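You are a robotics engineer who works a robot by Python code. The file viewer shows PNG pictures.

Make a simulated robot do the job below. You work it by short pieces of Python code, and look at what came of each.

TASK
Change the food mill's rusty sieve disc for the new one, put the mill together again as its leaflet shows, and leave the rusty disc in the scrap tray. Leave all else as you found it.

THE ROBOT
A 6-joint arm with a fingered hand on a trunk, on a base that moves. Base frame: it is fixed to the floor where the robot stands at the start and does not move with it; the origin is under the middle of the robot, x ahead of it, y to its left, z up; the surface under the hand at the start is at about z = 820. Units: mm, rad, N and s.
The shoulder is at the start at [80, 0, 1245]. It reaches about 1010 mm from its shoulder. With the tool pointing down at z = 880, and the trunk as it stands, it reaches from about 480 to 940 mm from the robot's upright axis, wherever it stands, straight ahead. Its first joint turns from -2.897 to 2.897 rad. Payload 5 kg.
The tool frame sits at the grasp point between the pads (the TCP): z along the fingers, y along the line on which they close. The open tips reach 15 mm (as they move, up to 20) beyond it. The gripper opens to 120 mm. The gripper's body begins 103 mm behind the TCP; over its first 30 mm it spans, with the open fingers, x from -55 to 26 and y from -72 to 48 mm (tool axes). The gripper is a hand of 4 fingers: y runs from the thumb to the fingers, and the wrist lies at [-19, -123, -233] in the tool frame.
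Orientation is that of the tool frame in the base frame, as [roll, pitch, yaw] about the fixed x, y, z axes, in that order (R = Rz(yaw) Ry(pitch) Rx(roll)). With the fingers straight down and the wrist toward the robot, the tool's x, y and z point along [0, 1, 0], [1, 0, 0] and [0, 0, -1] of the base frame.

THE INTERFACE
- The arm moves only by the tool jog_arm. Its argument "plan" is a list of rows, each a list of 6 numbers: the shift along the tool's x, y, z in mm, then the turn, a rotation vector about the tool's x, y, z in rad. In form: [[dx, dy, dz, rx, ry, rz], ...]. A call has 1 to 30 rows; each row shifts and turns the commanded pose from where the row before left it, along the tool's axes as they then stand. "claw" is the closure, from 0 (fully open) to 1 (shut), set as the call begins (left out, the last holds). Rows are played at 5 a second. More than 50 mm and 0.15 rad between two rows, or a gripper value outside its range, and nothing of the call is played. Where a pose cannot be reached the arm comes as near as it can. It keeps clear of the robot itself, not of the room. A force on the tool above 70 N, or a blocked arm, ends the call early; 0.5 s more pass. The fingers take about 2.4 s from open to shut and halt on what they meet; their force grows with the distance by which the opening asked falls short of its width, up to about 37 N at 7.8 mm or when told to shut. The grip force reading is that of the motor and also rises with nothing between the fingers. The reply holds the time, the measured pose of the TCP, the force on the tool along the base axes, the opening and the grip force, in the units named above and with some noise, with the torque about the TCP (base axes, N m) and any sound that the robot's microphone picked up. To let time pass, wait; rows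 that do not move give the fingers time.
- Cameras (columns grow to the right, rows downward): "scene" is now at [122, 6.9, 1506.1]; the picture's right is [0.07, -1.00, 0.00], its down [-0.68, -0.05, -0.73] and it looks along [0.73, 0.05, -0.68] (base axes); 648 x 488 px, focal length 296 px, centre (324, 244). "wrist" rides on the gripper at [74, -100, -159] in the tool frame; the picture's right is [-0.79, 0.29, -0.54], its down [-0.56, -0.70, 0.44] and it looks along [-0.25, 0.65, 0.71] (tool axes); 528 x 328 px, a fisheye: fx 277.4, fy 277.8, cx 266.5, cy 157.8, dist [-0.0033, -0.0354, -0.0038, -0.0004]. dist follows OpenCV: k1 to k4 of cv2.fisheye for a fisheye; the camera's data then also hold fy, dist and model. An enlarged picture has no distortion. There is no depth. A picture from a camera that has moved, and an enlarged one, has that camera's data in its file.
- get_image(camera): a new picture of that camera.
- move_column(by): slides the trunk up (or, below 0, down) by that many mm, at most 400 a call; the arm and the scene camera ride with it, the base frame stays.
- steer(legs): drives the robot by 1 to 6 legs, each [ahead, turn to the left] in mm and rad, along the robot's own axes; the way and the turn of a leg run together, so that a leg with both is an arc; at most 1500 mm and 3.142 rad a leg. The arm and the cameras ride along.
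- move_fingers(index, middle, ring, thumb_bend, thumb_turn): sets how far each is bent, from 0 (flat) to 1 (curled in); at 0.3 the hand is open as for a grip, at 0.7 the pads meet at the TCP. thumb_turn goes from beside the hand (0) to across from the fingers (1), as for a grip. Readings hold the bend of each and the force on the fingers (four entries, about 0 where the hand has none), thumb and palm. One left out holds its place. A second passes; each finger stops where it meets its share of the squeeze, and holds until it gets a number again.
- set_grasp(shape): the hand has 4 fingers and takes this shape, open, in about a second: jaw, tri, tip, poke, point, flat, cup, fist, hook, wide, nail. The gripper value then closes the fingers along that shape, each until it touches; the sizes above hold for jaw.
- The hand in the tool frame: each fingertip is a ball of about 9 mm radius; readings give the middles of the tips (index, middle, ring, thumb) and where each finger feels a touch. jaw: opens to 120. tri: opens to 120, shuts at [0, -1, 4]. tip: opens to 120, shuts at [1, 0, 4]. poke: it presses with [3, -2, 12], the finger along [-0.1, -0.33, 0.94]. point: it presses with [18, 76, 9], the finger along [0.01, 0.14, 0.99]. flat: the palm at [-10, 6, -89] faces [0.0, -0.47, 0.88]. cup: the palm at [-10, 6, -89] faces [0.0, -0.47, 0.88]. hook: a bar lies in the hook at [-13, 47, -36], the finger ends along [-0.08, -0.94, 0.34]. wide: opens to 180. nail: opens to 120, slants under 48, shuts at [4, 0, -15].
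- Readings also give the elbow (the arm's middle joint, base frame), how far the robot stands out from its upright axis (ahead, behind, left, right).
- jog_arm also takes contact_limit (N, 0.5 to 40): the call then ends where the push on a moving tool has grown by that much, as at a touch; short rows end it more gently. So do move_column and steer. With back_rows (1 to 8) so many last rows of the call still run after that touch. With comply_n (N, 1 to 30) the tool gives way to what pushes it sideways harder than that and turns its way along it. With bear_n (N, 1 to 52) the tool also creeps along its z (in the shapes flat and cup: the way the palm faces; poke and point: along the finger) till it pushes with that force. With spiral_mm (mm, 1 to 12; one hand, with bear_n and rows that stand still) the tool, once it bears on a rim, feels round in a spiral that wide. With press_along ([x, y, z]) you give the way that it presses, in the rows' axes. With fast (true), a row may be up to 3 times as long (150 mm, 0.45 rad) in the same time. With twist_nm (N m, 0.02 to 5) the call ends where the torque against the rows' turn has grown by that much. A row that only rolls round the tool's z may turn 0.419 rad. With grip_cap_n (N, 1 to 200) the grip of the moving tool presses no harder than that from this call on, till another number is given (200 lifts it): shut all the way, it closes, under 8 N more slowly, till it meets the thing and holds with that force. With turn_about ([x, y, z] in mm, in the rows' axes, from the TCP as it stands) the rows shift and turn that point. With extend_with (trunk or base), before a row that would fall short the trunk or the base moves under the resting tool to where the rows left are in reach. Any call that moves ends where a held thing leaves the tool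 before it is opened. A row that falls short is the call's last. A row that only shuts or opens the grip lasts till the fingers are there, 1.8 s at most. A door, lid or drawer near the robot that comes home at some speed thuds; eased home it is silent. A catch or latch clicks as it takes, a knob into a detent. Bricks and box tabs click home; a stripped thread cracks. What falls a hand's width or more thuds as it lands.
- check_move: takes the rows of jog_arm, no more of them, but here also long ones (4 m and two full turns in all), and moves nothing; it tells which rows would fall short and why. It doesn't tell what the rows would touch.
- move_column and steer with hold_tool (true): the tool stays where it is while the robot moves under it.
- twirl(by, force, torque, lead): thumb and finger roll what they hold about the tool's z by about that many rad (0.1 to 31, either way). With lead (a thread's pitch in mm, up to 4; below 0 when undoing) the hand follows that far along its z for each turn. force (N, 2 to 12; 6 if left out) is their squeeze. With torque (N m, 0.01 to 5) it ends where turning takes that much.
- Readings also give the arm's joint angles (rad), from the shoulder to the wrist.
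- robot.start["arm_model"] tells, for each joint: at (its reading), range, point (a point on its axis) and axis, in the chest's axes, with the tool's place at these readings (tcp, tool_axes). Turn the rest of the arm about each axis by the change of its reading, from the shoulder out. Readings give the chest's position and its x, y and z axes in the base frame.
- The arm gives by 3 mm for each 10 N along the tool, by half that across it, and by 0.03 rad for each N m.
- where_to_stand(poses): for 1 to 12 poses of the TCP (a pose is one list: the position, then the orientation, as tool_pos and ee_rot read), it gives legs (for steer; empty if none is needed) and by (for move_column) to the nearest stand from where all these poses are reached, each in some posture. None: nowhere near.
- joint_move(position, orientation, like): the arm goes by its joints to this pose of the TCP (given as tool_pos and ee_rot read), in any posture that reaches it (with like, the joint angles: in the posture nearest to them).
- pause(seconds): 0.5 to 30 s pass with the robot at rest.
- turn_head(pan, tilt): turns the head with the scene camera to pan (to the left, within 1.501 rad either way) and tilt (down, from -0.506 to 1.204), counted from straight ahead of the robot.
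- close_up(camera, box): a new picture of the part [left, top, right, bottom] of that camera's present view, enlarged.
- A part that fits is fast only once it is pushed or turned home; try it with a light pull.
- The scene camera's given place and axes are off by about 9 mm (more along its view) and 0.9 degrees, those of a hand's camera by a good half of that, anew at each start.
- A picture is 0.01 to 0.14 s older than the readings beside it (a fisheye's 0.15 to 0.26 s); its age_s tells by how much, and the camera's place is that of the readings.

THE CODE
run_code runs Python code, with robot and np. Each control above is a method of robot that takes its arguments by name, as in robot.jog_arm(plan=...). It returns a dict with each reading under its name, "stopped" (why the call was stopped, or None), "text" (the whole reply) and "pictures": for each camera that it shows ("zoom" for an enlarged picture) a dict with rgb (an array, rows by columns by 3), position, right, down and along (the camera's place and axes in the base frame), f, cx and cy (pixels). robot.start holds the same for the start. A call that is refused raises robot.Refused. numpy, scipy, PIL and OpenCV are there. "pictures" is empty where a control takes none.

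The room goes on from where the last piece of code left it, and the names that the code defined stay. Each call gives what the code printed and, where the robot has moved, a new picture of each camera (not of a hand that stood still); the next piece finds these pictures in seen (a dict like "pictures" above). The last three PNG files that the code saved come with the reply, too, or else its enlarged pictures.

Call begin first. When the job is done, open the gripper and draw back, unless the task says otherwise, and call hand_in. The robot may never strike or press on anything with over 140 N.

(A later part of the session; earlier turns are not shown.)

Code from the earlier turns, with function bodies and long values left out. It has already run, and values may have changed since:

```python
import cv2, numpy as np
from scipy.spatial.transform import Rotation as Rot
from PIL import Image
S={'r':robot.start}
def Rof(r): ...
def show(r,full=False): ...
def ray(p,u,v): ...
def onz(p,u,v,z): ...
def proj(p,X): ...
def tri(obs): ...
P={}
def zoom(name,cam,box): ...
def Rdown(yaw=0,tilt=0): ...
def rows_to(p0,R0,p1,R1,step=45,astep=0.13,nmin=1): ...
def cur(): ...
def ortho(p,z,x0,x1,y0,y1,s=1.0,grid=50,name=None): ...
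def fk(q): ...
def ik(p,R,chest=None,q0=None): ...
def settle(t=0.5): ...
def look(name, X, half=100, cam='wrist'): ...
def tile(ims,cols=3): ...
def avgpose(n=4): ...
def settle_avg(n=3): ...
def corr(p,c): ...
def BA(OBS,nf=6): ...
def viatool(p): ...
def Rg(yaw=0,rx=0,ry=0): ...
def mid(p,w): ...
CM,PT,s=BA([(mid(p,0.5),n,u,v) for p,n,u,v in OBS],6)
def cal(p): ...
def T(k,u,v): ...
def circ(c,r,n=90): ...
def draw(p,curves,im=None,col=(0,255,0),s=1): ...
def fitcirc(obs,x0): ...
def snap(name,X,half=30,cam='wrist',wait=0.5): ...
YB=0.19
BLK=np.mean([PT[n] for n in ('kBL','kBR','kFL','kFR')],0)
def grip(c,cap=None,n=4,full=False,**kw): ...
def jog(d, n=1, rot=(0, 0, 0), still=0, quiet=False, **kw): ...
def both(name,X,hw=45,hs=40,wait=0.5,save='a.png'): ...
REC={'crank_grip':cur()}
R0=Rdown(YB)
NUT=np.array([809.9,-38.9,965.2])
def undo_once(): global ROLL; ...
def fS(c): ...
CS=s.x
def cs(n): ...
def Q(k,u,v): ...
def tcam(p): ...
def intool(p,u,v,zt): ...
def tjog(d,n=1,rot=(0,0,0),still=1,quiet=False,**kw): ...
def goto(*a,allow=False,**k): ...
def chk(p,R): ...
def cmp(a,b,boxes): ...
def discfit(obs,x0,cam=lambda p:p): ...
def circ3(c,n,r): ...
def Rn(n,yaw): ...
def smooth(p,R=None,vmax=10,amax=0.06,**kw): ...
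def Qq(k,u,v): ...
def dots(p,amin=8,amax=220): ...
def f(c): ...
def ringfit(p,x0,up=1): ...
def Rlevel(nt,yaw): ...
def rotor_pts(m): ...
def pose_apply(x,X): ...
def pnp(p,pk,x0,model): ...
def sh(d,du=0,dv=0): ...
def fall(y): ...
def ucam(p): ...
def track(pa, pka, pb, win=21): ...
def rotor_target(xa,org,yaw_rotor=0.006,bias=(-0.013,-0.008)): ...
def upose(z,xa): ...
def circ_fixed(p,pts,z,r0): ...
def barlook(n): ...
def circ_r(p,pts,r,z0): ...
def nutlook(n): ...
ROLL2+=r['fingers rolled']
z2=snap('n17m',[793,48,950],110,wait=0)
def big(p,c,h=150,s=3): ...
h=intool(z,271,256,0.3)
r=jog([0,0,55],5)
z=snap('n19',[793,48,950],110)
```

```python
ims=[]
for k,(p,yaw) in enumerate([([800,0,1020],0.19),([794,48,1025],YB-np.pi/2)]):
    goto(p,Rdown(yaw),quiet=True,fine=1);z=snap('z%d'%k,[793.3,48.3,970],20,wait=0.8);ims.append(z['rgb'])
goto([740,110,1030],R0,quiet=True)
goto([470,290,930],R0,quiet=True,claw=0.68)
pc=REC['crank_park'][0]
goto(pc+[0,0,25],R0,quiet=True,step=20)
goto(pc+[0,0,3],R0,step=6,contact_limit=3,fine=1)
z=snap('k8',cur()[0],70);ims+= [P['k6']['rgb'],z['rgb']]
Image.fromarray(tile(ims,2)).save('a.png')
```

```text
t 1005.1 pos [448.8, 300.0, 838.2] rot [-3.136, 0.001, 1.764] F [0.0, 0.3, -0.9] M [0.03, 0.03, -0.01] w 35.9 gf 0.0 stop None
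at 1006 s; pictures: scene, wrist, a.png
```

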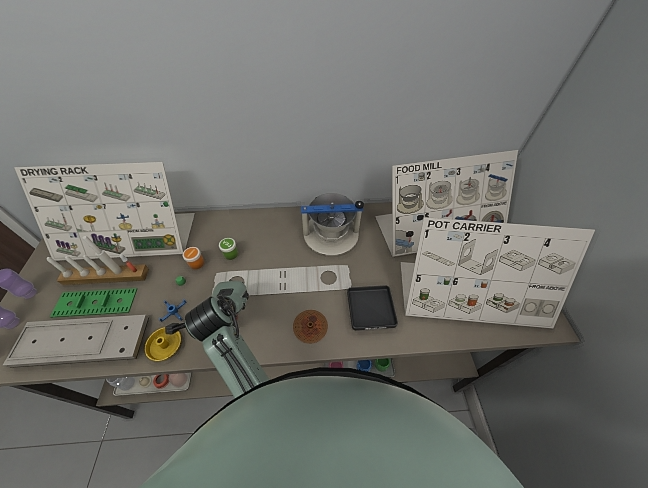

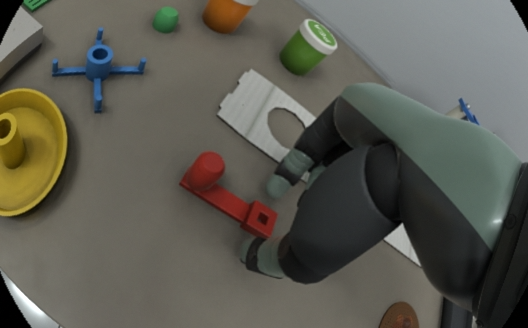

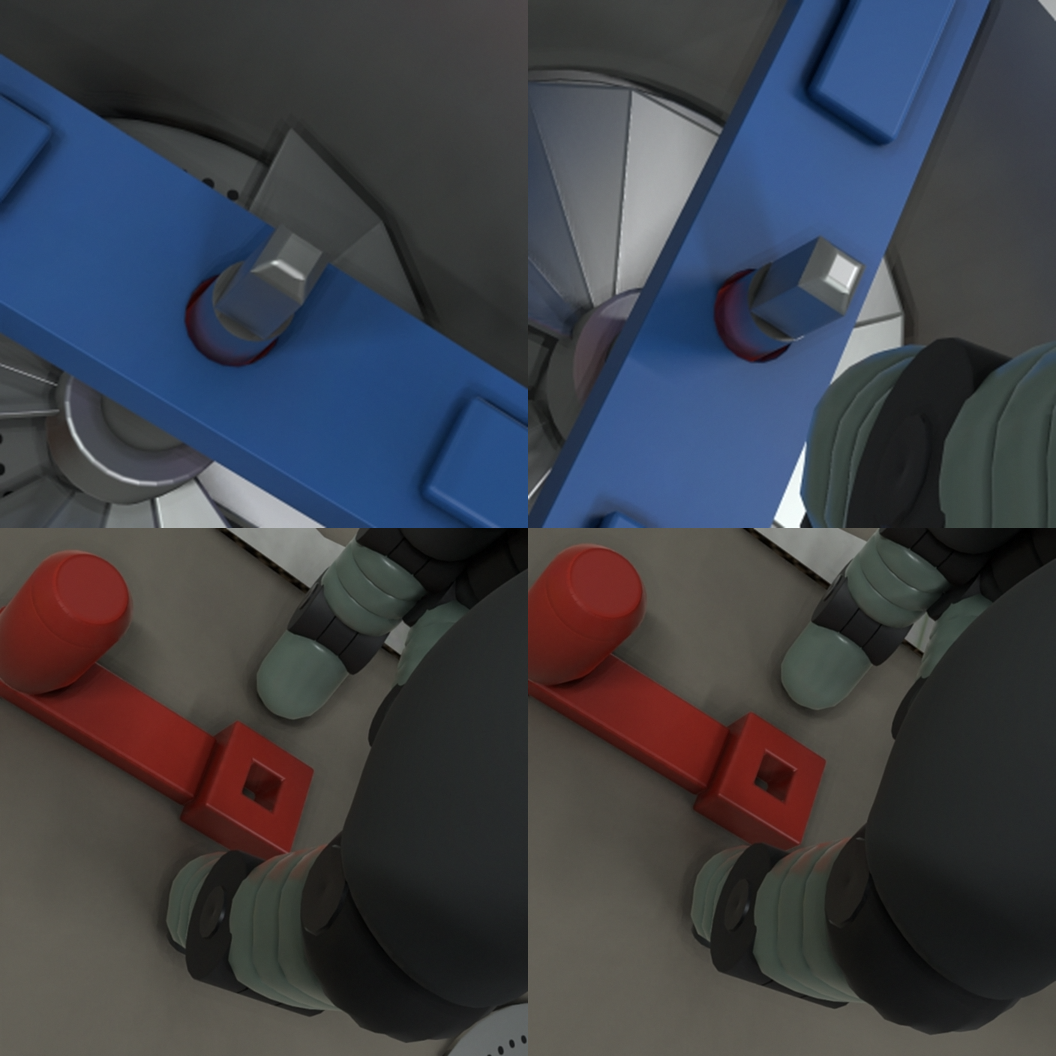

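```python
def sqang(X):
    X=np.array(X)[:,:2];d=np.roll(X,-1,0)-X;a=np.arctan2(d[:,1],d[:,0]);return np.angle(np.mean(np.exp(4j*a)))/4,X.mean(0),np.linalg.norm(d,axis=1)
print(sqang([onz(P['z0'],u,v,973) for u,v in [(283,226),(323,252),(300,305),(251,273)]]))
print(sqang([onz(P['z1'],u-528,v,973) for u,v in [(820,237),(866,268),(843,315),(800,283)]]))
SHT,e=tri([(P['z0'],295,252),(P['z1'],844-528,271)]);print(SHT,e)
h=intool(z,248,247,5);h6=intool(P['k6'],263,257,2.7);print(h,h6)
tjog([h[0]-0.7,h[1]+1.3,0],quiet=True)
r=jog([0,0,-6],6,contact_limit=2)
r=grip(1.0,15,n=6,bear_n=3);print(r['touch'],r['mean force'])
r=jog([0,0,12],6,still=3);print(r['mean force'],r['touch'],r['fingertips'])
z=snap('k9',cur()[0],70)
Image.fromarray(tile([P['k4']['rgb'],z['rgb']],2)).save('a.png')
```

```text
(np.float64(0.19110428207466315), array([792.14 ,  48.806]), array([5.504, 7.123, 6.62 , 6.999]))
(np.float64(0.13583835983007056), array([790.786,  48.47 ]), array([7.099, 6.789, 6.685, 6.429]))
[791.19   49.438 977.686] [0.1, 0.1]
[ 0.778 -0.967  5.   ] [-0.847 -1.278  2.7  ]
t 1007.9 pos [449.2, 300.8, 835.2] rot [-3.136, 0.001, 1.764] F [-0.3, 0.0, 0.3] M [0.01, 0.02, 0.01] w 40.3 gf 0.1 stop stopped in row 6: the force on the tool changed by as much as was asked; the commanded pose now lies on the row's line, as far along as the tool got
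t 1010.9 pos [449.2, 301.2, 835.4] rot [-3.136, 0.0, 1.765] F [-0.5, 0.3, 3.2] M [0.02, -0.04, -0.03] w 16.3 gf 15.4 stop None
tips [[2.4, 16.9, 5.1], [-11.5, -3.1, -69.5], [-32.6, -5.5, -77.9], [0.0, -17.5, 2.6]] ff [17.7, 0.0, 0.0, 0.0, 14.8, 0.0]
[[2.1, 11.9, 6.7], None, None, [-0.2, -11.1, 3.7]] [-0.21, -0.05, 2.73]
t 1012.8 pos [449.2, 301.5, 845.5] rot [-3.133, 0.002, 1.765] F [0.9, 0.3, 0.0] M [-0.05, 0.02, 0.01] w 16.3 gf 15.3 stop None
[-0.4, -0.04, -0.22] [[0.7, 10.4, 5.0], None, None, [0.3, -10.3, 3.9]] [[0.9, 16.5, 4.2], [-11.5, -3.1, -69.5], [-32.6, -5.5, -77.9], [0.0, -17.5, 2.6]]
at 1013 s; pictures: scene, wrist, a.png
```

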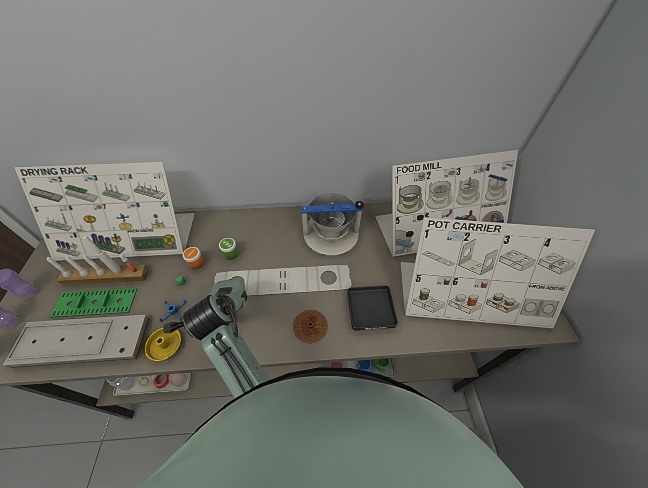

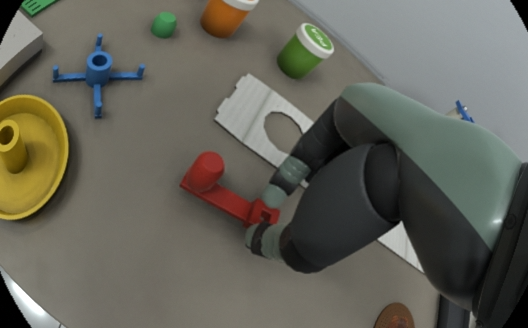

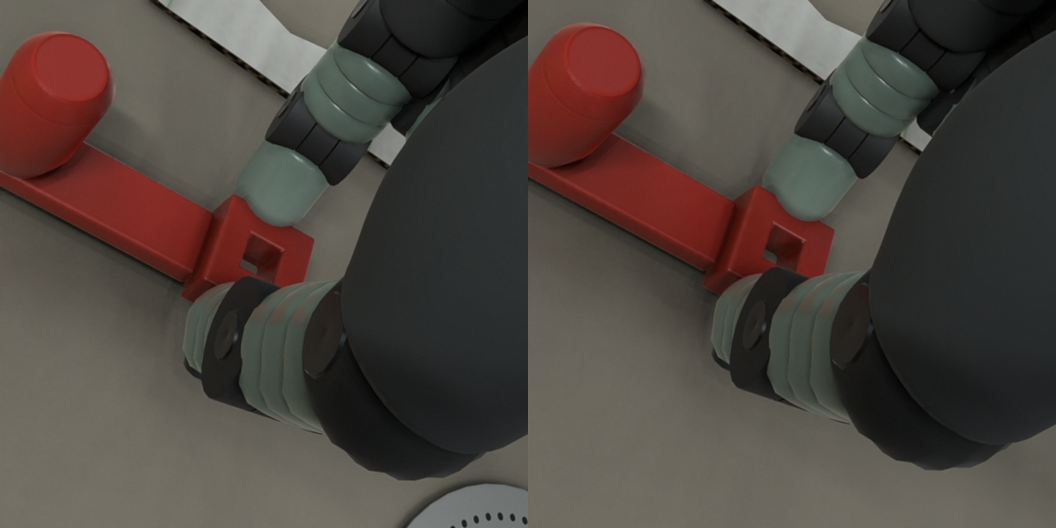

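```python
pl=[[0,15,0,0,0,0],[0]*6,[0,-15,0,0,0,0],[0]*6,[-15,0,0,0,0,0],[0]*6,[15,0,0,0,0,0],[0]*6,[0]*6]
r=show(robot.jog_arm(plan=pl));print(r['touch'])
assert not r['stopped'] and r['width']>14.5
RC2=Rdown(YB-np.pi/2-0.03)
smooth([460,295,930],R0,vmax=12)
smooth([690,130,1025],R0,vmax=18)
smooth([790,55,1025],RC2,vmax=10,amax=0.08)
goto([792,48.5,1003.7],RC2,step=6,fine=1,contact_limit=3)
z,zs=both('k10',cur()[0]-[0,0,12],55,20,save=None)
Image.fromarray(tile([P['k3']['rgb'],z['rgb'],zs['rgb']],3)).save('a.png')
```

```text
t 1015.3 pos [448.3, 299.8, 845.1] rot [-3.141, 0.001, 1.758] F [0.5, -0.3, -0.5] M [-0.03, 0.0, 0.01] w 16.3 gf 15.1 stop None
[[1.3, 10.6, 4.7], None, None, [1.9, -10.4, 3.5]]
t 1018.2 pos [460.9, 297.8, 931.0] rot [-3.137, 0.001, 1.761] F [0.6, 0.6, -0.3] M [0.0, 0.01, 0.01] w 16.3 gf 15.3 stop None
t 1023.7 pos [691.7, 130.0, 1025.5] rot [-3.141, -0.001, 1.763] F [1.0, -0.4, -0.6] M [0.02, 0.02, 0.02] w 16.3 gf 14.7 stop None
t 1030.0 pos [789.6, 53.8, 1024.1] rot [3.14, 0.003, 0.161] F [-0.5, 1.1, 0.3] M [-0.04, -0.02, -0.01] w 16.3 gf 15.4 stop None
t 1032.2 pos [792.5, 48.4, 1006.0] rot [-3.133, 0.005, 0.153] F [0.7, 0.3, -0.1] M [0.02, 0.01, 0.02] w 16.3 gf 14.9 stop None
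at 1033 s; pictures: scene, wrist, a.png
```

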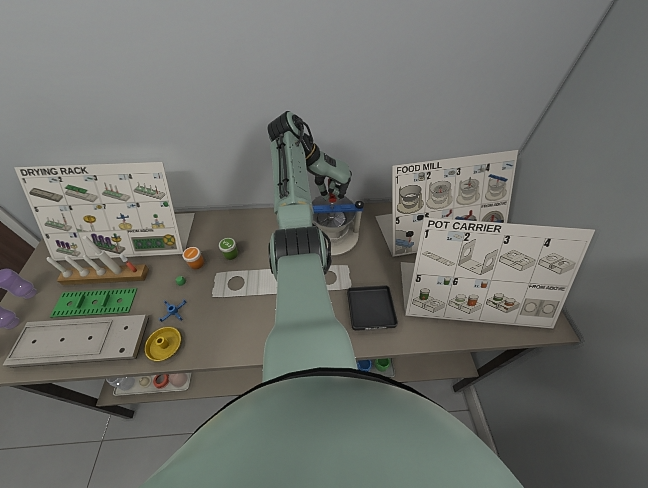

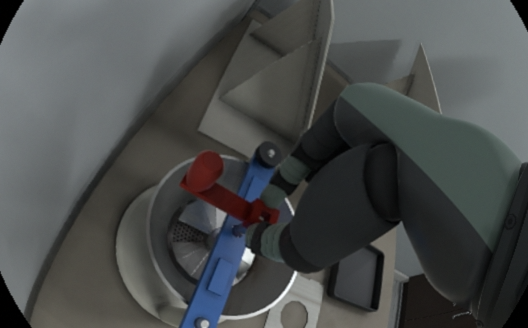

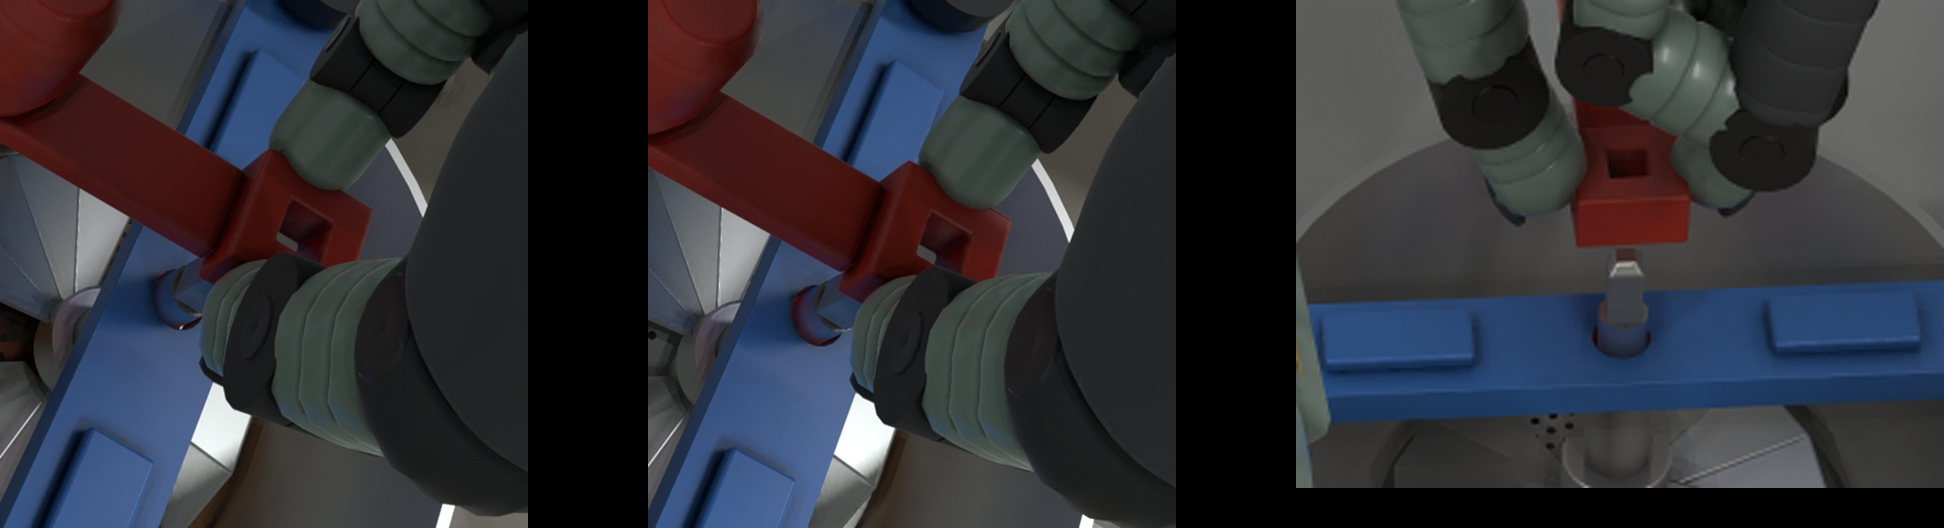

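```python
print('socket',intool(z,298,241,2.5),'bar hole',intool(z,173,315,1005.5-953.1))
print('k3: socket',intool(P['k3'],305,228,3.1),'bar hole',intool(P['k3'],180,299,1003.7-953.1))
q=corr(zs,CS);print('scene socket',onz(q,331,163,1003.2),'shaft',onz(q,330,254,976.3))
tjog([0,0,0],rot=(-0.006,0,0),quiet=True)
r=jog([0,0,-12],4,still=2,contact_limit=2)
z,zs=both('k11',cur()[0]-[0,0,12],35,20)
```

```text
socket [0.801 0.368 2.5  ] bar hole [-1.354  2.124 52.4  ]
k3: socket [-1.086  0.381  3.1  ] bar hole [-2.222  1.115 50.6  ]
scene socket [ 790.673   48.384 1003.2  ] shaft [793.338  47.913 976.3  ]
t 1034.6 pos [792.4, 48.4, 992.8] rot [3.14, 0.005, 0.153] F [0.2, -0.1, -0.6] M [-0.02, 0.02, -0.02] w 16.3 gf 15.2 stop None
at 1035 s; pictures: scene, wrist, a.png
```

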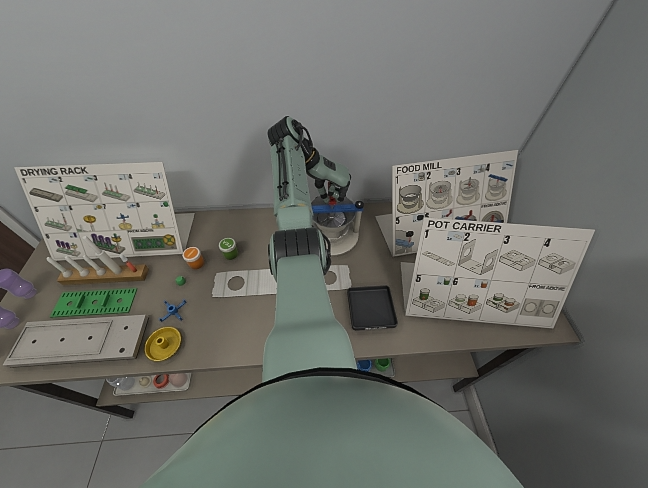

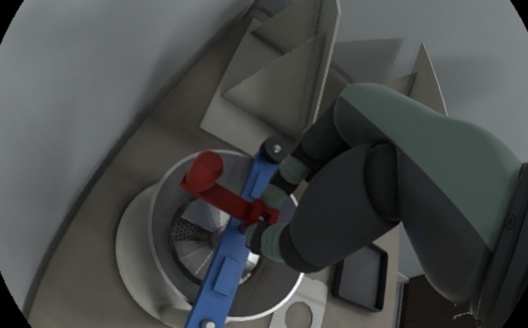

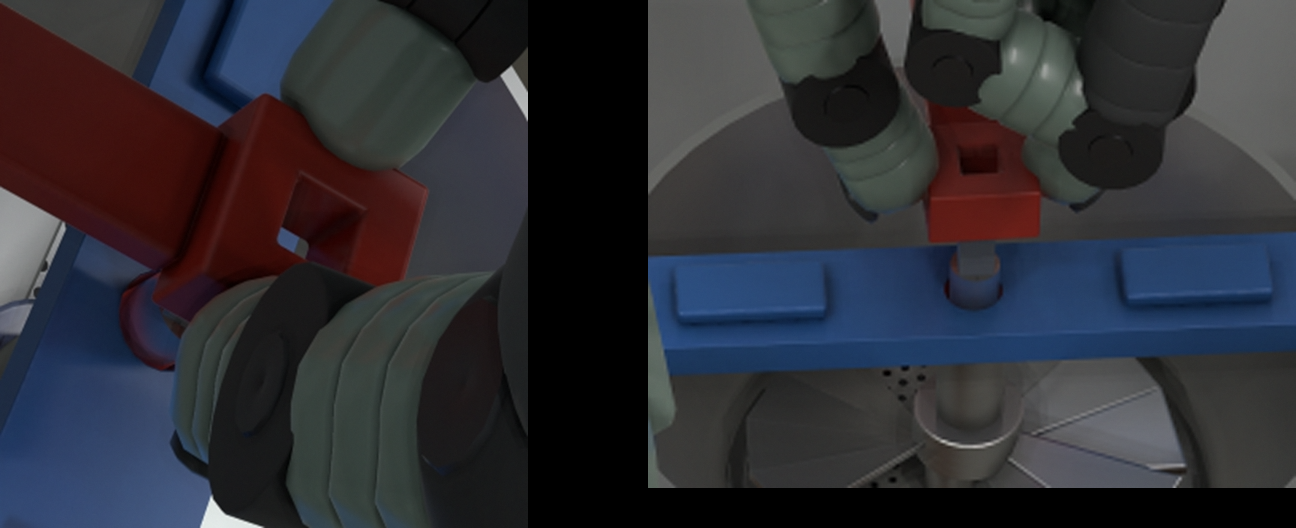

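```python
tjog([-1.0,0.5,0],1,quiet=True)
r=jog([0,0,-22],22,contact_limit=2.5)
z,zs=both('k12',cur()[0]-[0,0,8],35,20);print(S['r']['mean force'],cur()[0],S['r']['touch'])
```

```text
t 1040.2 pos [790.0, 47.6, 977.8] rot [3.141, 0.003, 0.155] F [0.0, -0.1, 1.4] M [-0.01, -0.01, 0.01] w 16.4 gf 15.1 stop stopped in row 20: the force on the tool changed by as much as was asked; the commanded pose now lies on the row's line, as far along as the tool got
[-0.19, -0.26, 1.12] [790.1  47.6 977.7] [[1.3, 11.4, 5.0], None, None, [0.7, -11.1, 4.9]]
at 1041 s; pictures: scene, wrist, a.png
```

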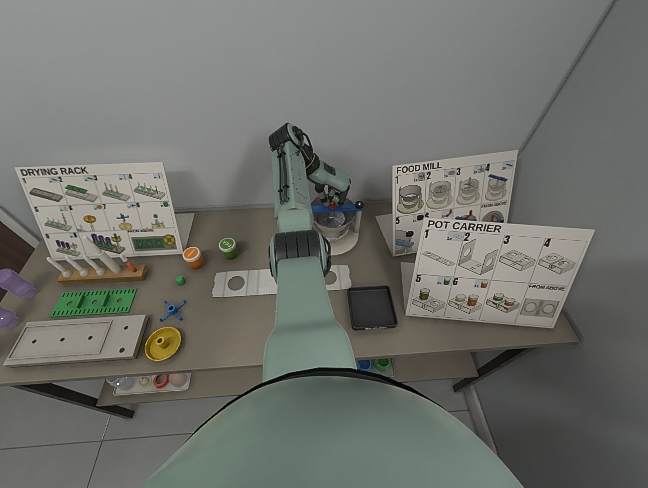

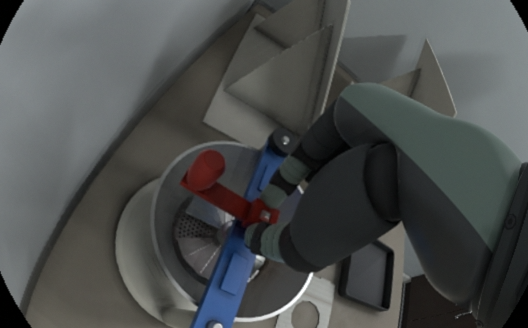

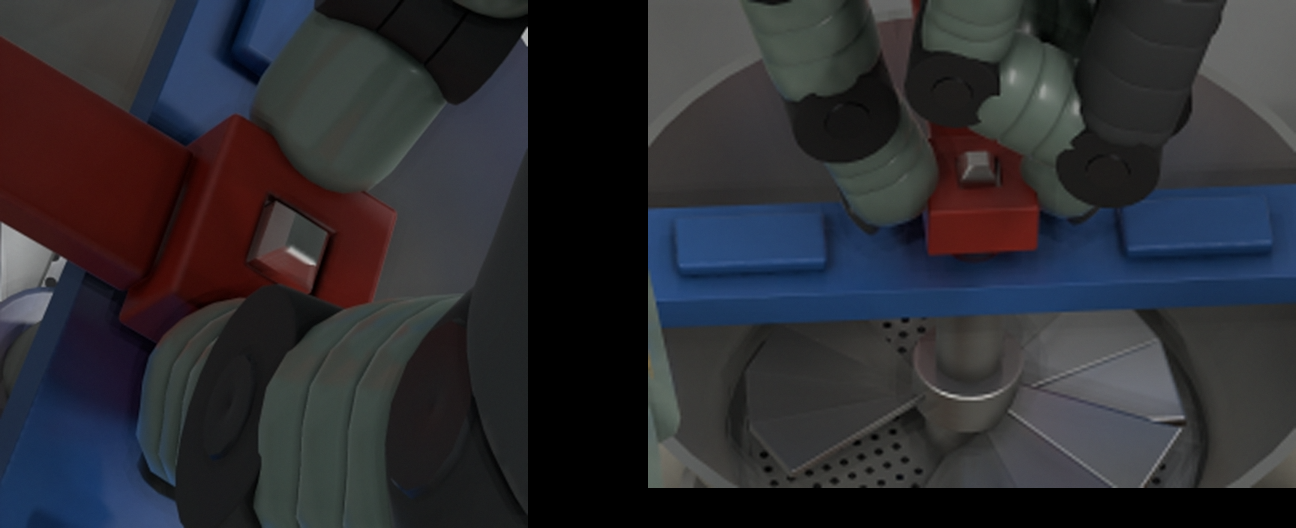

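```python
r=robot.jog_arm(plan=[[0]*6]*6,bear_n=3);show(r)
jog([0,0,0.8],1,quiet=True)
r=grip(0.62,n=3)
z=snap('k13',BLK,45);zs=snap('k13s',BLK,40,'scene',wait=0)
r=jog([0,0,55],6)
Image.fromarray(tile([P['k1']['rgb'],P['k1s']['rgb'],z['rgb'],zs['rgb']],2)).save('a.png')
```

```text
t 1042.0 pos [790.1, 47.7, 977.4] rot [3.139, 0.004, 0.155] F [-0.4, 0.6, 3.2] M [0.03, 0.0, -0.03] w 16.4 gf 14.8 stop None
t 1044.5 pos [791.4, 48.1, 975.9] rot [3.14, 0.004, 0.156] F [0.7, 0.7, 0.0] M [0.02, 0.01, -0.02] w 43.9 gf 0.0 stop None
tips [[-0.1, 32.8, 5.3], [-11.6, -5.2, -56.2], [-33.1, -8.5, -65.8], [-0.1, -32.9, 3.3]] ff [0.0, 0.0, 0.0, 0.0, 0.0, 0.0]
t 1046.6 pos [790.1, 47.8, 1032.4] rot [3.141, 0.004, 0.156] F [0.2, 0.3, 0.1] M [0.03, 0.0, -0.02] w 43.9 gf 0.2 stop None
at 1047 s; pictures: scene, wrist, a.png
```

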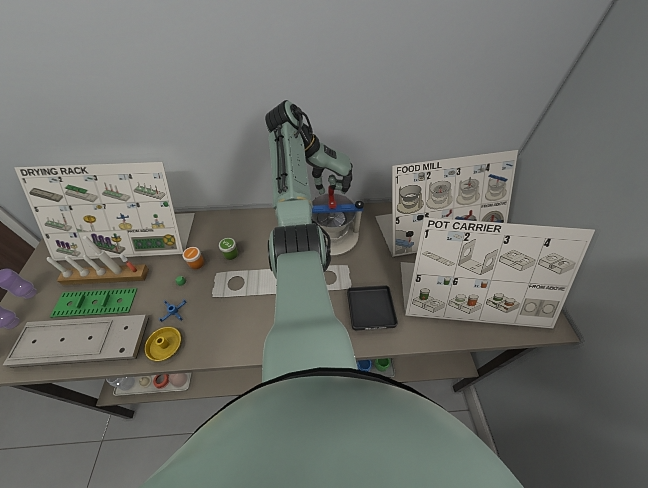

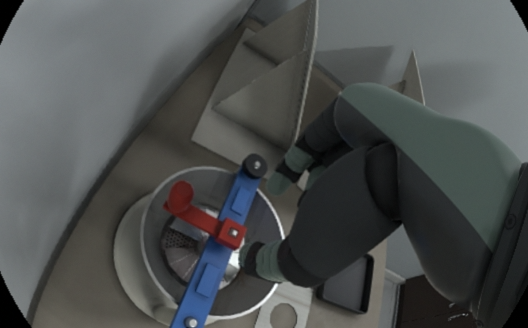

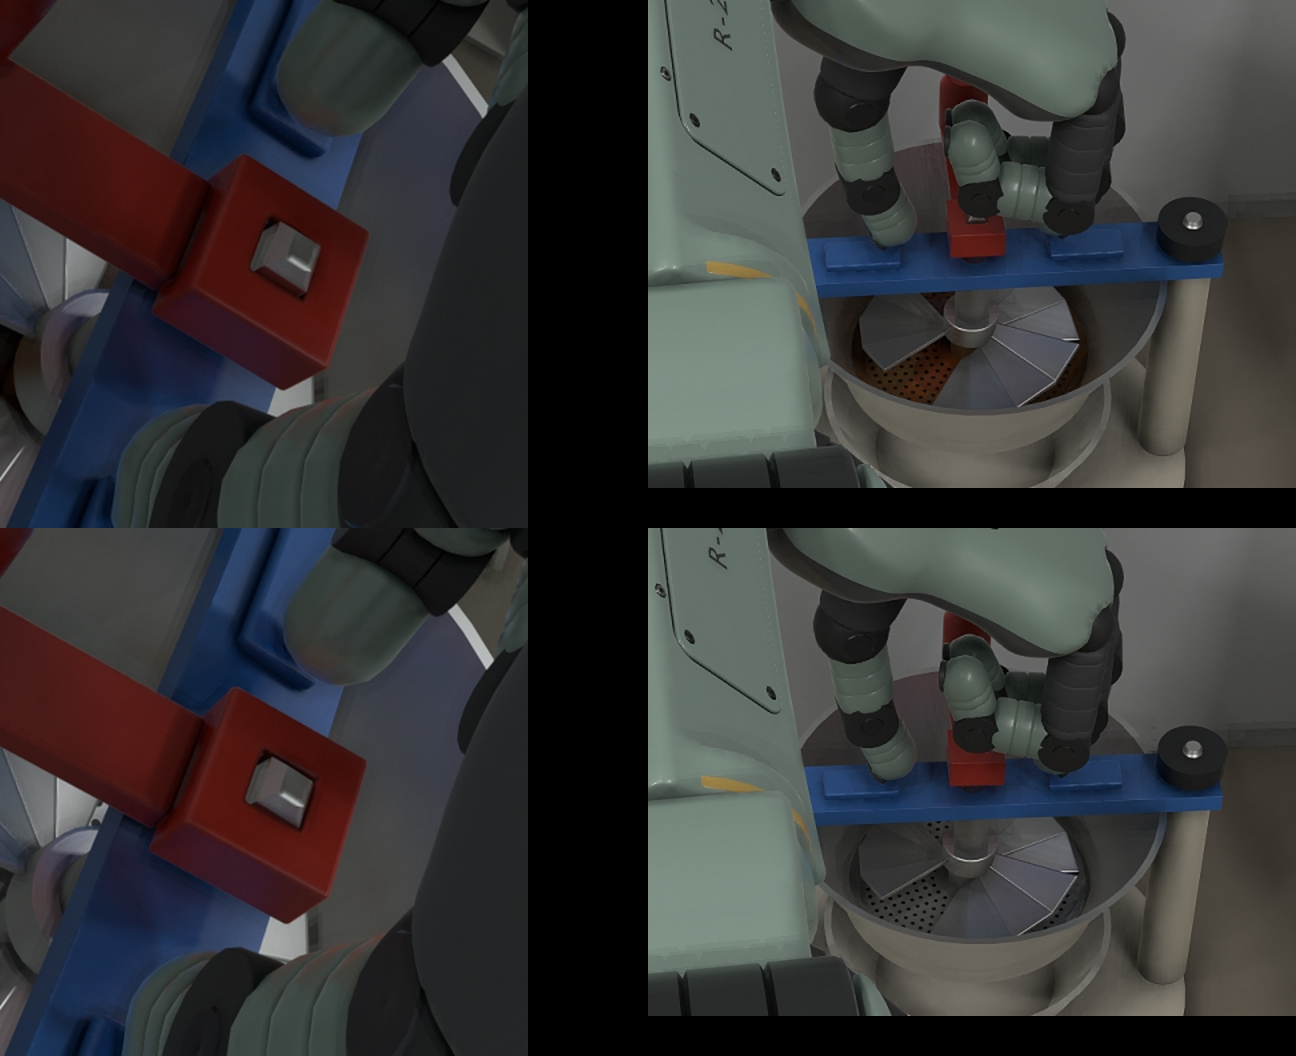

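```python
goto([760,80,1045],R0,quiet=True)
goto([600,150,980],R0,quiet=True)
zt_=snap('sB2',[525,-100,830],45,'scene')
r=show(robot.move_column(by=-100,hold_tool=True))
S['r']=robot.set_grasp(shape='nail')
xo=ringfit(P['q0'],[444.5,74,821.5,0,0])
OHB=np.array([xo[0],xo[1],833.])
goto([480,80,900],R0,quiet=True,claw=0.77)
goto(OHB-R0@np.array([3.8,-1,12]),R0,fine=1,step=15)
z=snap('f0',OHB,45)
xo_t=ringfit(tcam(z),[3.8,-1,23.5,0,0])
Image.fromarray(tile([z['rgb'],P['sB']['rgb'],zt_['rgb']],3)).save('a.png')
```

```text
t 1054.0 pos [602.0, 150.7, 980.3] rot [3.137, 0.0, 1.761] F [0.7, 0.0, 0.4] M [0.0, 0.01, 0.01] w 43.9 gf 0.0 stop None
dots 254 ok 239 rms 0.042 [444.676  74.872 822.138  -0.003  -0.001]
t 1058.9 pos [444.3, 71.3, 846.1] rot [-3.139, 0.002, 1.76] F [0.4, -1.0, -0.6] M [-0.03, 0.01, 0.0] w 27.8 gf 0.1 stop None
dots 1 ok 1 rms 0.0 [ 0.907  1.929 18.37  -0.165  0.218]
at 1059 s; pictures: scene, wrist, a.png
```

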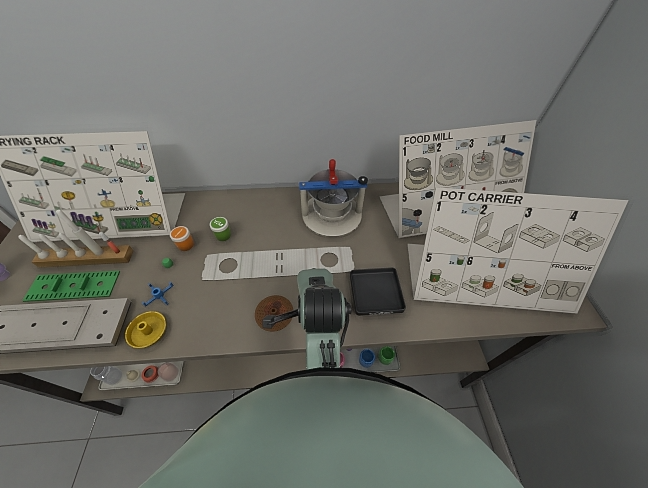

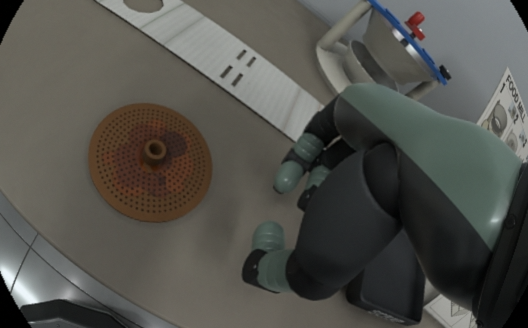

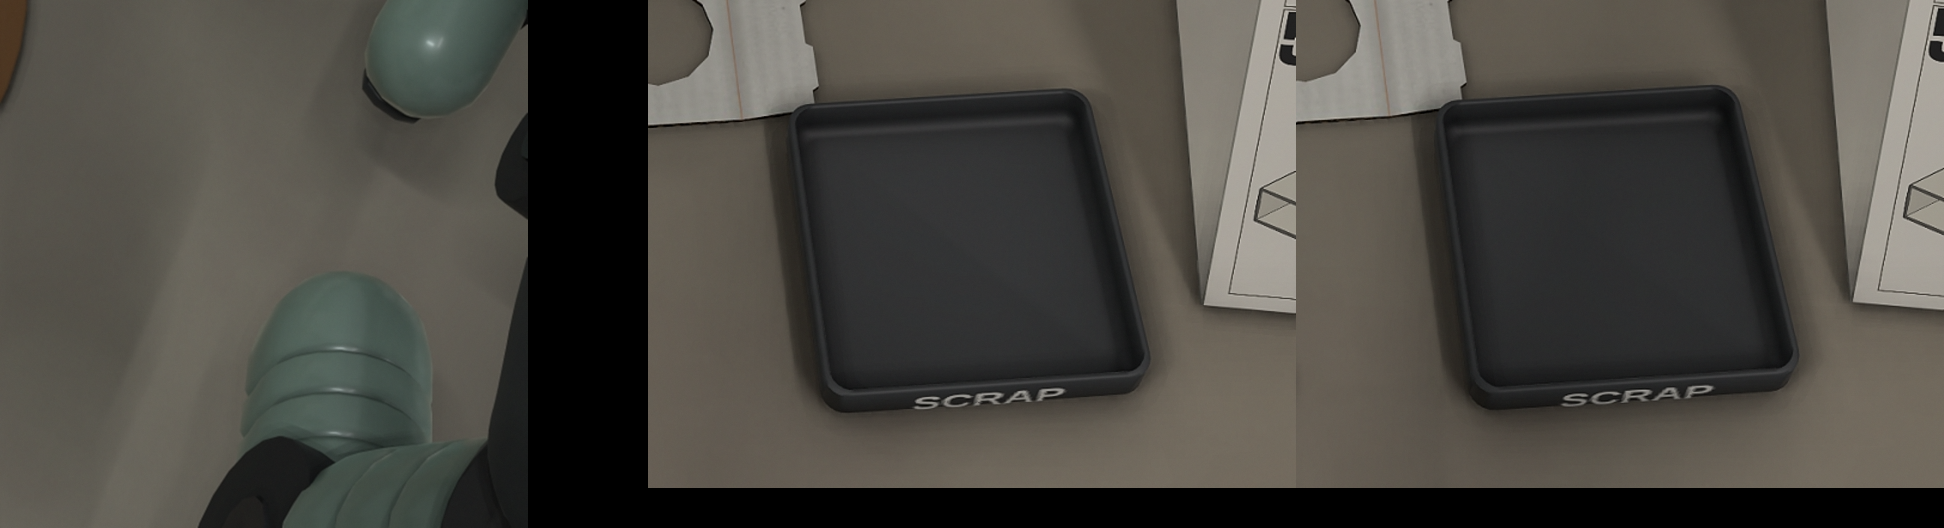

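```python
ims=[]
for k in ('n12s','k10s','k13s','sB2'):
    p=P[k+'_full'];im=p['rgb'].copy();u,v=proj(corr(p,CS),[444.7,74.9,822])[0]
    cv2.circle(im,(int(u),int(v)),18,(0,255,0),1);ims.append(cv2.resize(im[200:400,150:450],None,fx=2.5,fy=2.5))
Image.fromarray(tile(ims,2)).save('b.png')
Xn=onz(cal(dict(seen['wrist'],rd=S['r'])),154,150,833);print(Xn)
z=snap('f1',Xn,70);xo=ringfit(z,[Xn[0],Xn[1],821.5,0,0])
Image.fromarray(z['rgb']).save('a.png')
print(S['r']['text'])
```

```text
[426.262 165.753 833.   ]
dots 283 ok 282 rms 0.049 [427.365 165.104 821.811  -0.001   0.   ]
clock: 1059.9
tool_pos: [444.3, 71.4, 846.2]
ee_rot: [-3.14, 0.002, 1.76]
force: [-0.3, 0.8, 0.4]
mean force: [0.18, 0.05, -0.3]
moment: [-0.01, 0.02, 0.01]
width: 27.8
finger_force: 0.0
shape: nail
bend: [0.71, 0.93, 0.95, 0.48, 1.0]
finger forces: [0.0, 0.0, 0.0, 0.0, 0.1, 0.0]
fingertips: [[3.4, 23.1, -14.4], [-12.2, -3.8, -54.8], [-32.5, -7.7, -65.9], [2.6, -24.5, -16.7]]
joint angles: [-0.119, -0.175, 0.0, 2.454, 0.042, -1.637, -0.052]
elbow: [48.7, -4.6, 889.3]
trunk travel left (down, up): [-575.0, 265.0]
robot x, y, heading: [0.0, -1.3, 0.001]
stands out: [517.0, 296.0, 338.0, 338.0]
chest position: [-0.9, 0.3, 1295.4]
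chest axes: [[1.0, 0.0, 0.0], [0.0, 1.0, 0.0], [0.0, 0.0, 1.0]]
head pan, tilt: [0.099, 0.902]
at 1060 s; pictures: scene, wrist, b.png, a.png
```

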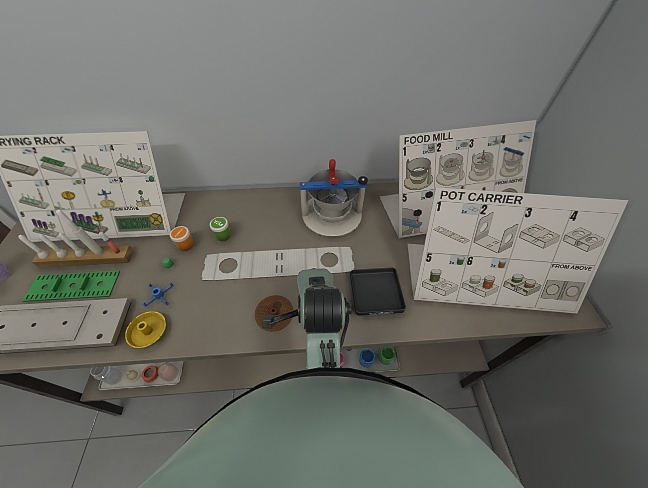

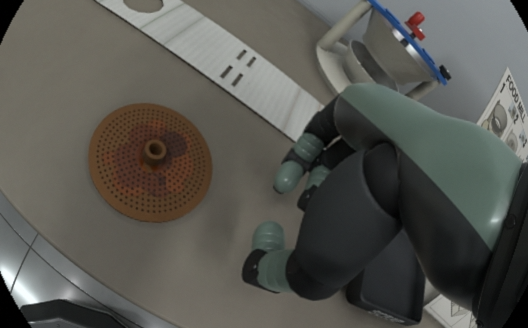

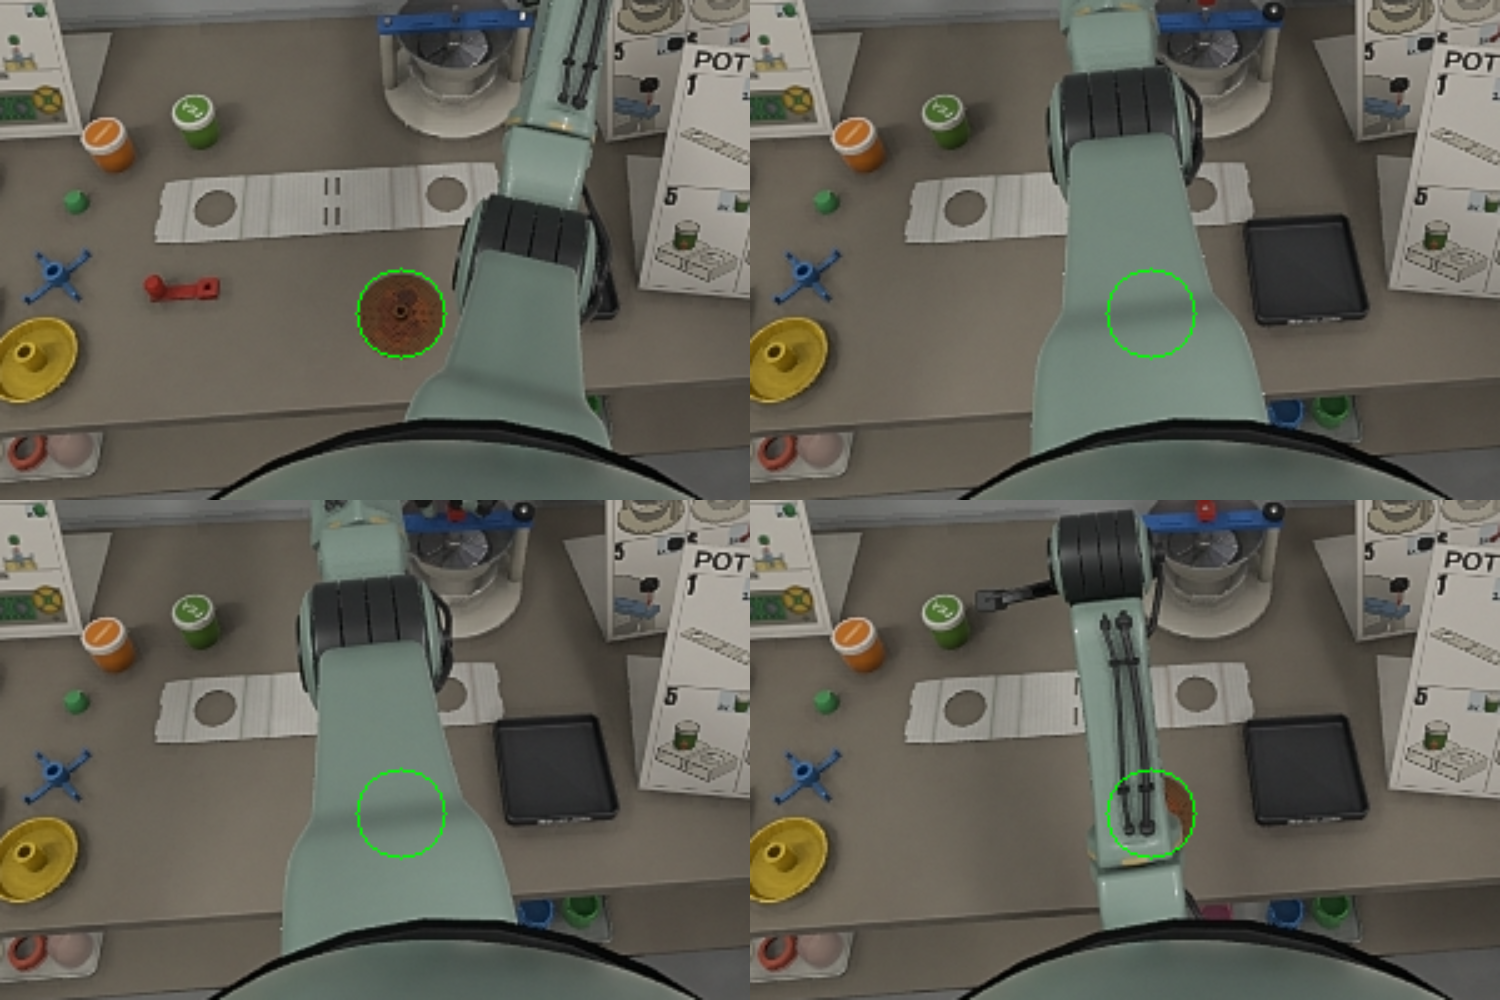

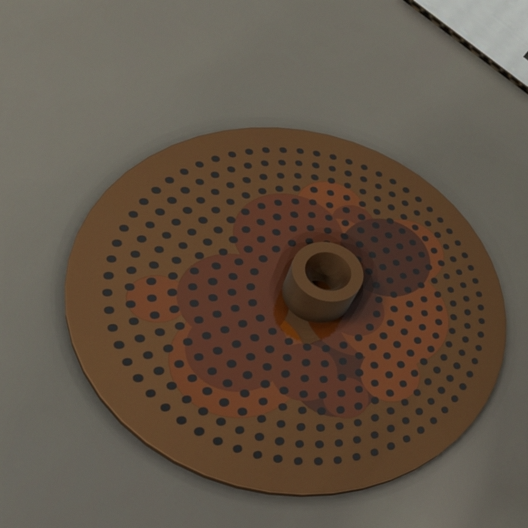

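```python
OHB=np.array([xo[0],xo[1],833.])
goto([444,75,875],R0,quiet=True)
goto(OHB-R0@np.array([3.8,-1,40]),R0,quiet=True,step=20)
goto(OHB-R0@np.array([3.8,-1,12]),R0,fine=1,step=10)
z=snap('f2',OHB,45)
xo_t=ringfit(tcam(z),[3.8,-1,23.5,0,0])
```

```text
t 1063.4 pos [429.2, 161.8, 843.1] rot [-3.139, 0.001, 1.759] F [0.6, 0.4, 0.2] M [0.0, 0.03, -0.01] w 28.2 gf 0.1 stop None
dots 211 ok 208 rms 0.056 [ 2.717  0.391 21.884 -0.     0.006]
at 1064 s; pictures: scene, wrist, 1073_zoom.png
```

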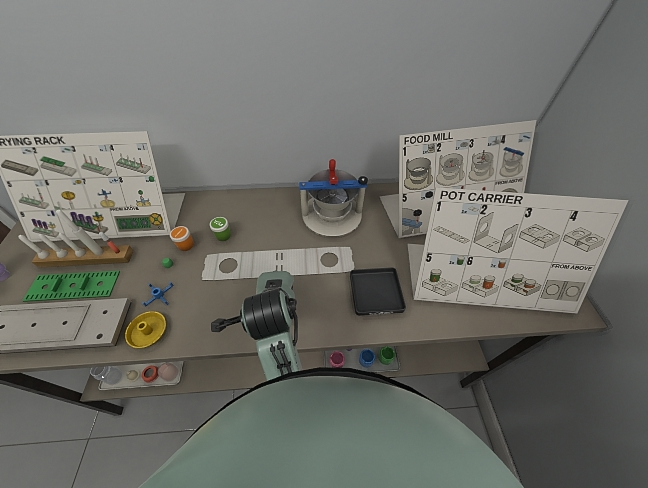

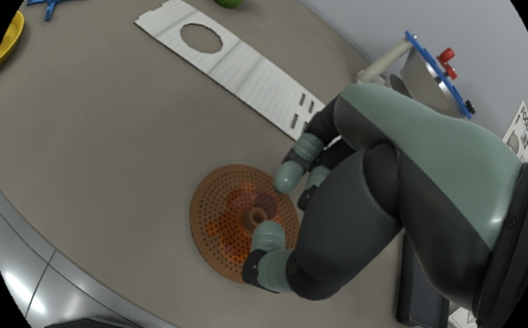

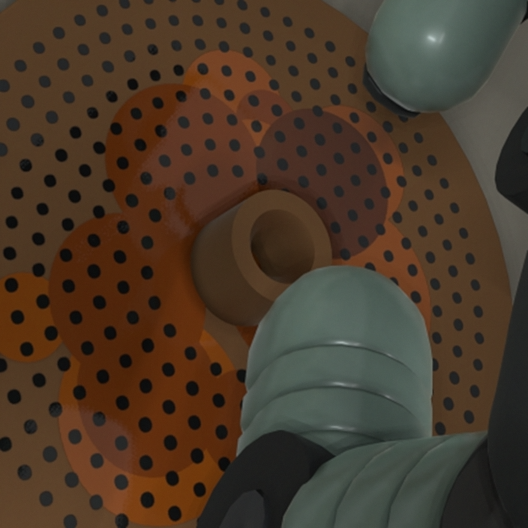

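```python
tjog([xo_t[0]-3.8,xo_t[1]+1.3,0],quiet=True)
r=jog([0,0,-18],6,contact_limit=3)
if not r['stopped']: r=jog([0,0,-14],14,contact_limit=2.5)
z0=snap('f3',OHB,45);xx=ringfit(tcam(z0),[3.8,-1,-5,0,0])
assert abs(xx[0]-3.8)<2.2 and abs(xx[1]+1.3)<3
r=grip(1.0,10,n=6,bear_n=4);print(r['touch'],r['mean force'])
r=jog([0,0,14],7,still=3);print(r['mean force'],r['touch'],r['fingertips'])
pl=[[0,12,0,0,0,0],[0]*6,[0,-12,0,0,0,0],[0]*6,[-12,0,0,0,0,0],[0]*6,[12,0,0,0,0,0],[0]*6,[0]*6]
r=show(robot.jog_arm(plan=pl));print(r['touch'])
z1=snap('f4',cur()[0]+[0,8,8],80);xt=ringfit(tcam(z1),[4,-2,-6,0,0])
```

```text
t 1066.0 pos [431.9, 160.0, 826.4] rot [-3.139, 0.001, 1.759] F [0.3, 0.0, -0.5] M [0.04, 0.01, 0.0] w 28.2 gf 0.0 stop None
t 1069.0 pos [430.8, 160.7, 816.3] rot [-3.141, 0.001, 1.759] F [0.1, -0.8, 1.7] M [0.05, -0.02, -0.01] w 28.5 gf 0.0 stop stopped in row 12: the force on the tool changed by as much as was asked; the commanded pose now lies on the row's line, as far along as the tool got
dots 142 ok 139 rms 0.057 [ 4.423 -1.332 -6.153 -0.001  0.004]
t 1072.2 pos [431.3, 158.9, 816.2] rot [-3.141, 0.0, 1.759] F [-0.1, -0.2, 4.0] M [0.06, -0.03, -0.01] w 10.1 gf 10.1 stop None
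tips [[5.1, 12.7, -14.6], [-11.1, -2.6, -69.9], [-33.5, -6.0, -77.8], [2.7, -18.3, -17.2]] ff [10.9, 0.0, 0.0, 0.1, 8.5, 0.0]
[[6.3, 7.9, -11.8], None, None, [3.5, -9.7, -17.5]] [0.0, -0.12, 4.06]
t 1074.3 pos [431.1, 160.5, 828.1] rot [-3.139, 0.0, 1.759] F [0.3, 0.9, -0.7] M [0.01, 0.03, 0.0] w 9.4 gf 9.9 stop None
[-0.05, 0.02, -0.37] [[4.7, 6.1, -15.1], None, None, [3.2, -9.2, -16.9]] [[5.1, 12.7, -14.6], [-11.1, -2.6, -69.9], [-33.5, -6.0, -77.8], [2.9, -16.9, -17.0]]
t 1076.2 pos [429.7, 160.7, 827.5] rot [-3.138, 0.001, 1.759] F [-0.5, 0.0, -0.5] M [-0.01, 0.02, 0.04] w 9.5 gf 9.9 stop None
[[5.7, 5.5, -15.1], None, None, [3.4, -10.2, -16.8]]
dots 185 ok 183 rms 0.044 [ 4.113 -2.128 -6.547 -0.012 -0.038]
at 1077 s; pictures: scene, wrist, 1080_zoom.png, 1086_zoom.png
```

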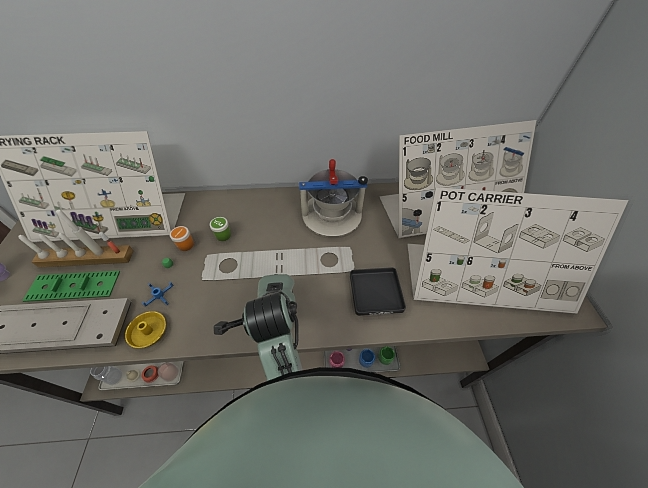

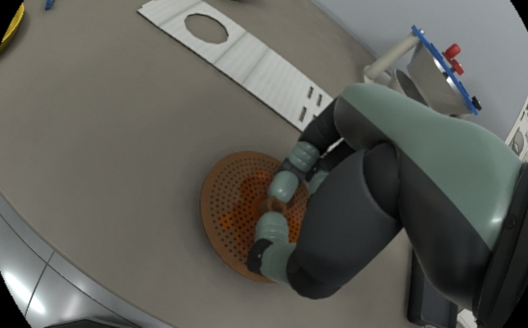

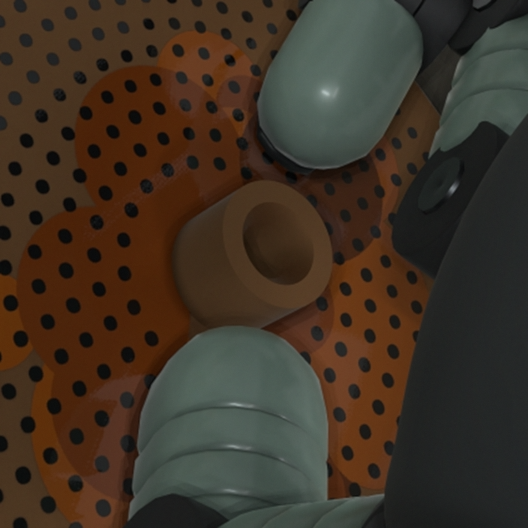

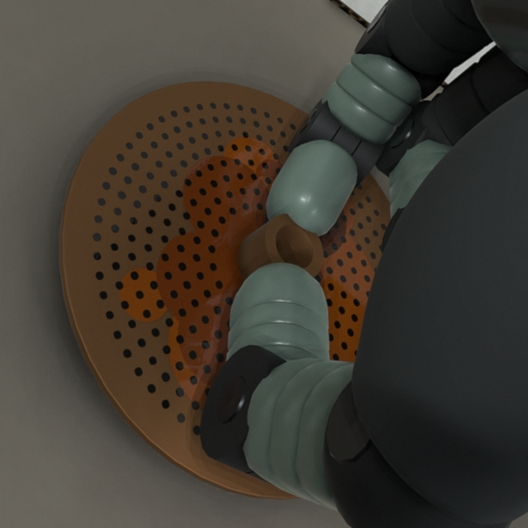

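```python
RD=Rlevel([xt[3]*0.7,xt[4]*0.7,1],YB)
TC=np.array([519.3,-97.3,826.])
pT=TC-RD@xt[:3];print(pT)
smooth([450,150,865],R0,vmax=7)
smooth([pT[0],pT[1],865],RD,vmax=13)
goto([pT[0],pT[1],848],RD,step=4,fine=1,contact_limit=2.5)
z=snap('f5',cur()[0]+[-15,0,0],125);xx=ringfit(z,[519,-97,854,0,0])
def sq(c,h,yaw,z):
    Rz=Rot.from_rotvec([0,0,yaw]);return Rz.apply([[h,h,0],[h,-h,0],[-h,-h,0],[-h,h,0],[h,h,0]])+[c[0],c[1],z]
Image.fromarray(draw(z,[sq([516.8,-97.7],65,0.17,840.5),circ([xx[0],xx[1],840.5],50)])).save('a.png')
```

```text
[ 522.328 -100.853  819.479]
t 1079.2 pos [450.5, 150.6, 865.5] rot [-3.14, -0.001, 1.759] F [-0.4, -0.1, -0.7] M [-0.01, 0.0, 0.02] w 9.5 gf 10.2 stop None
t 1085.4 pos [523.7, -100.5, 864.9] rot [3.111, -0.004, 1.761] F [-0.2, 0.2, -1.4] M [0.0, 0.0, -0.01] w 9.5 gf 9.9 stop None
t 1087.6 pos [522.1, -100.7, 846.6] rot [3.117, -0.011, 1.76] F [-0.1, -0.1, -0.6] M [0.02, 0.0, 0.01] w 9.5 gf 9.9 stop None
dots 115 ok 114 rms 0.056 [519.655 -97.585 853.741   0.014   0.006]
at 1088 s; pictures: scene, wrist, a.png
```

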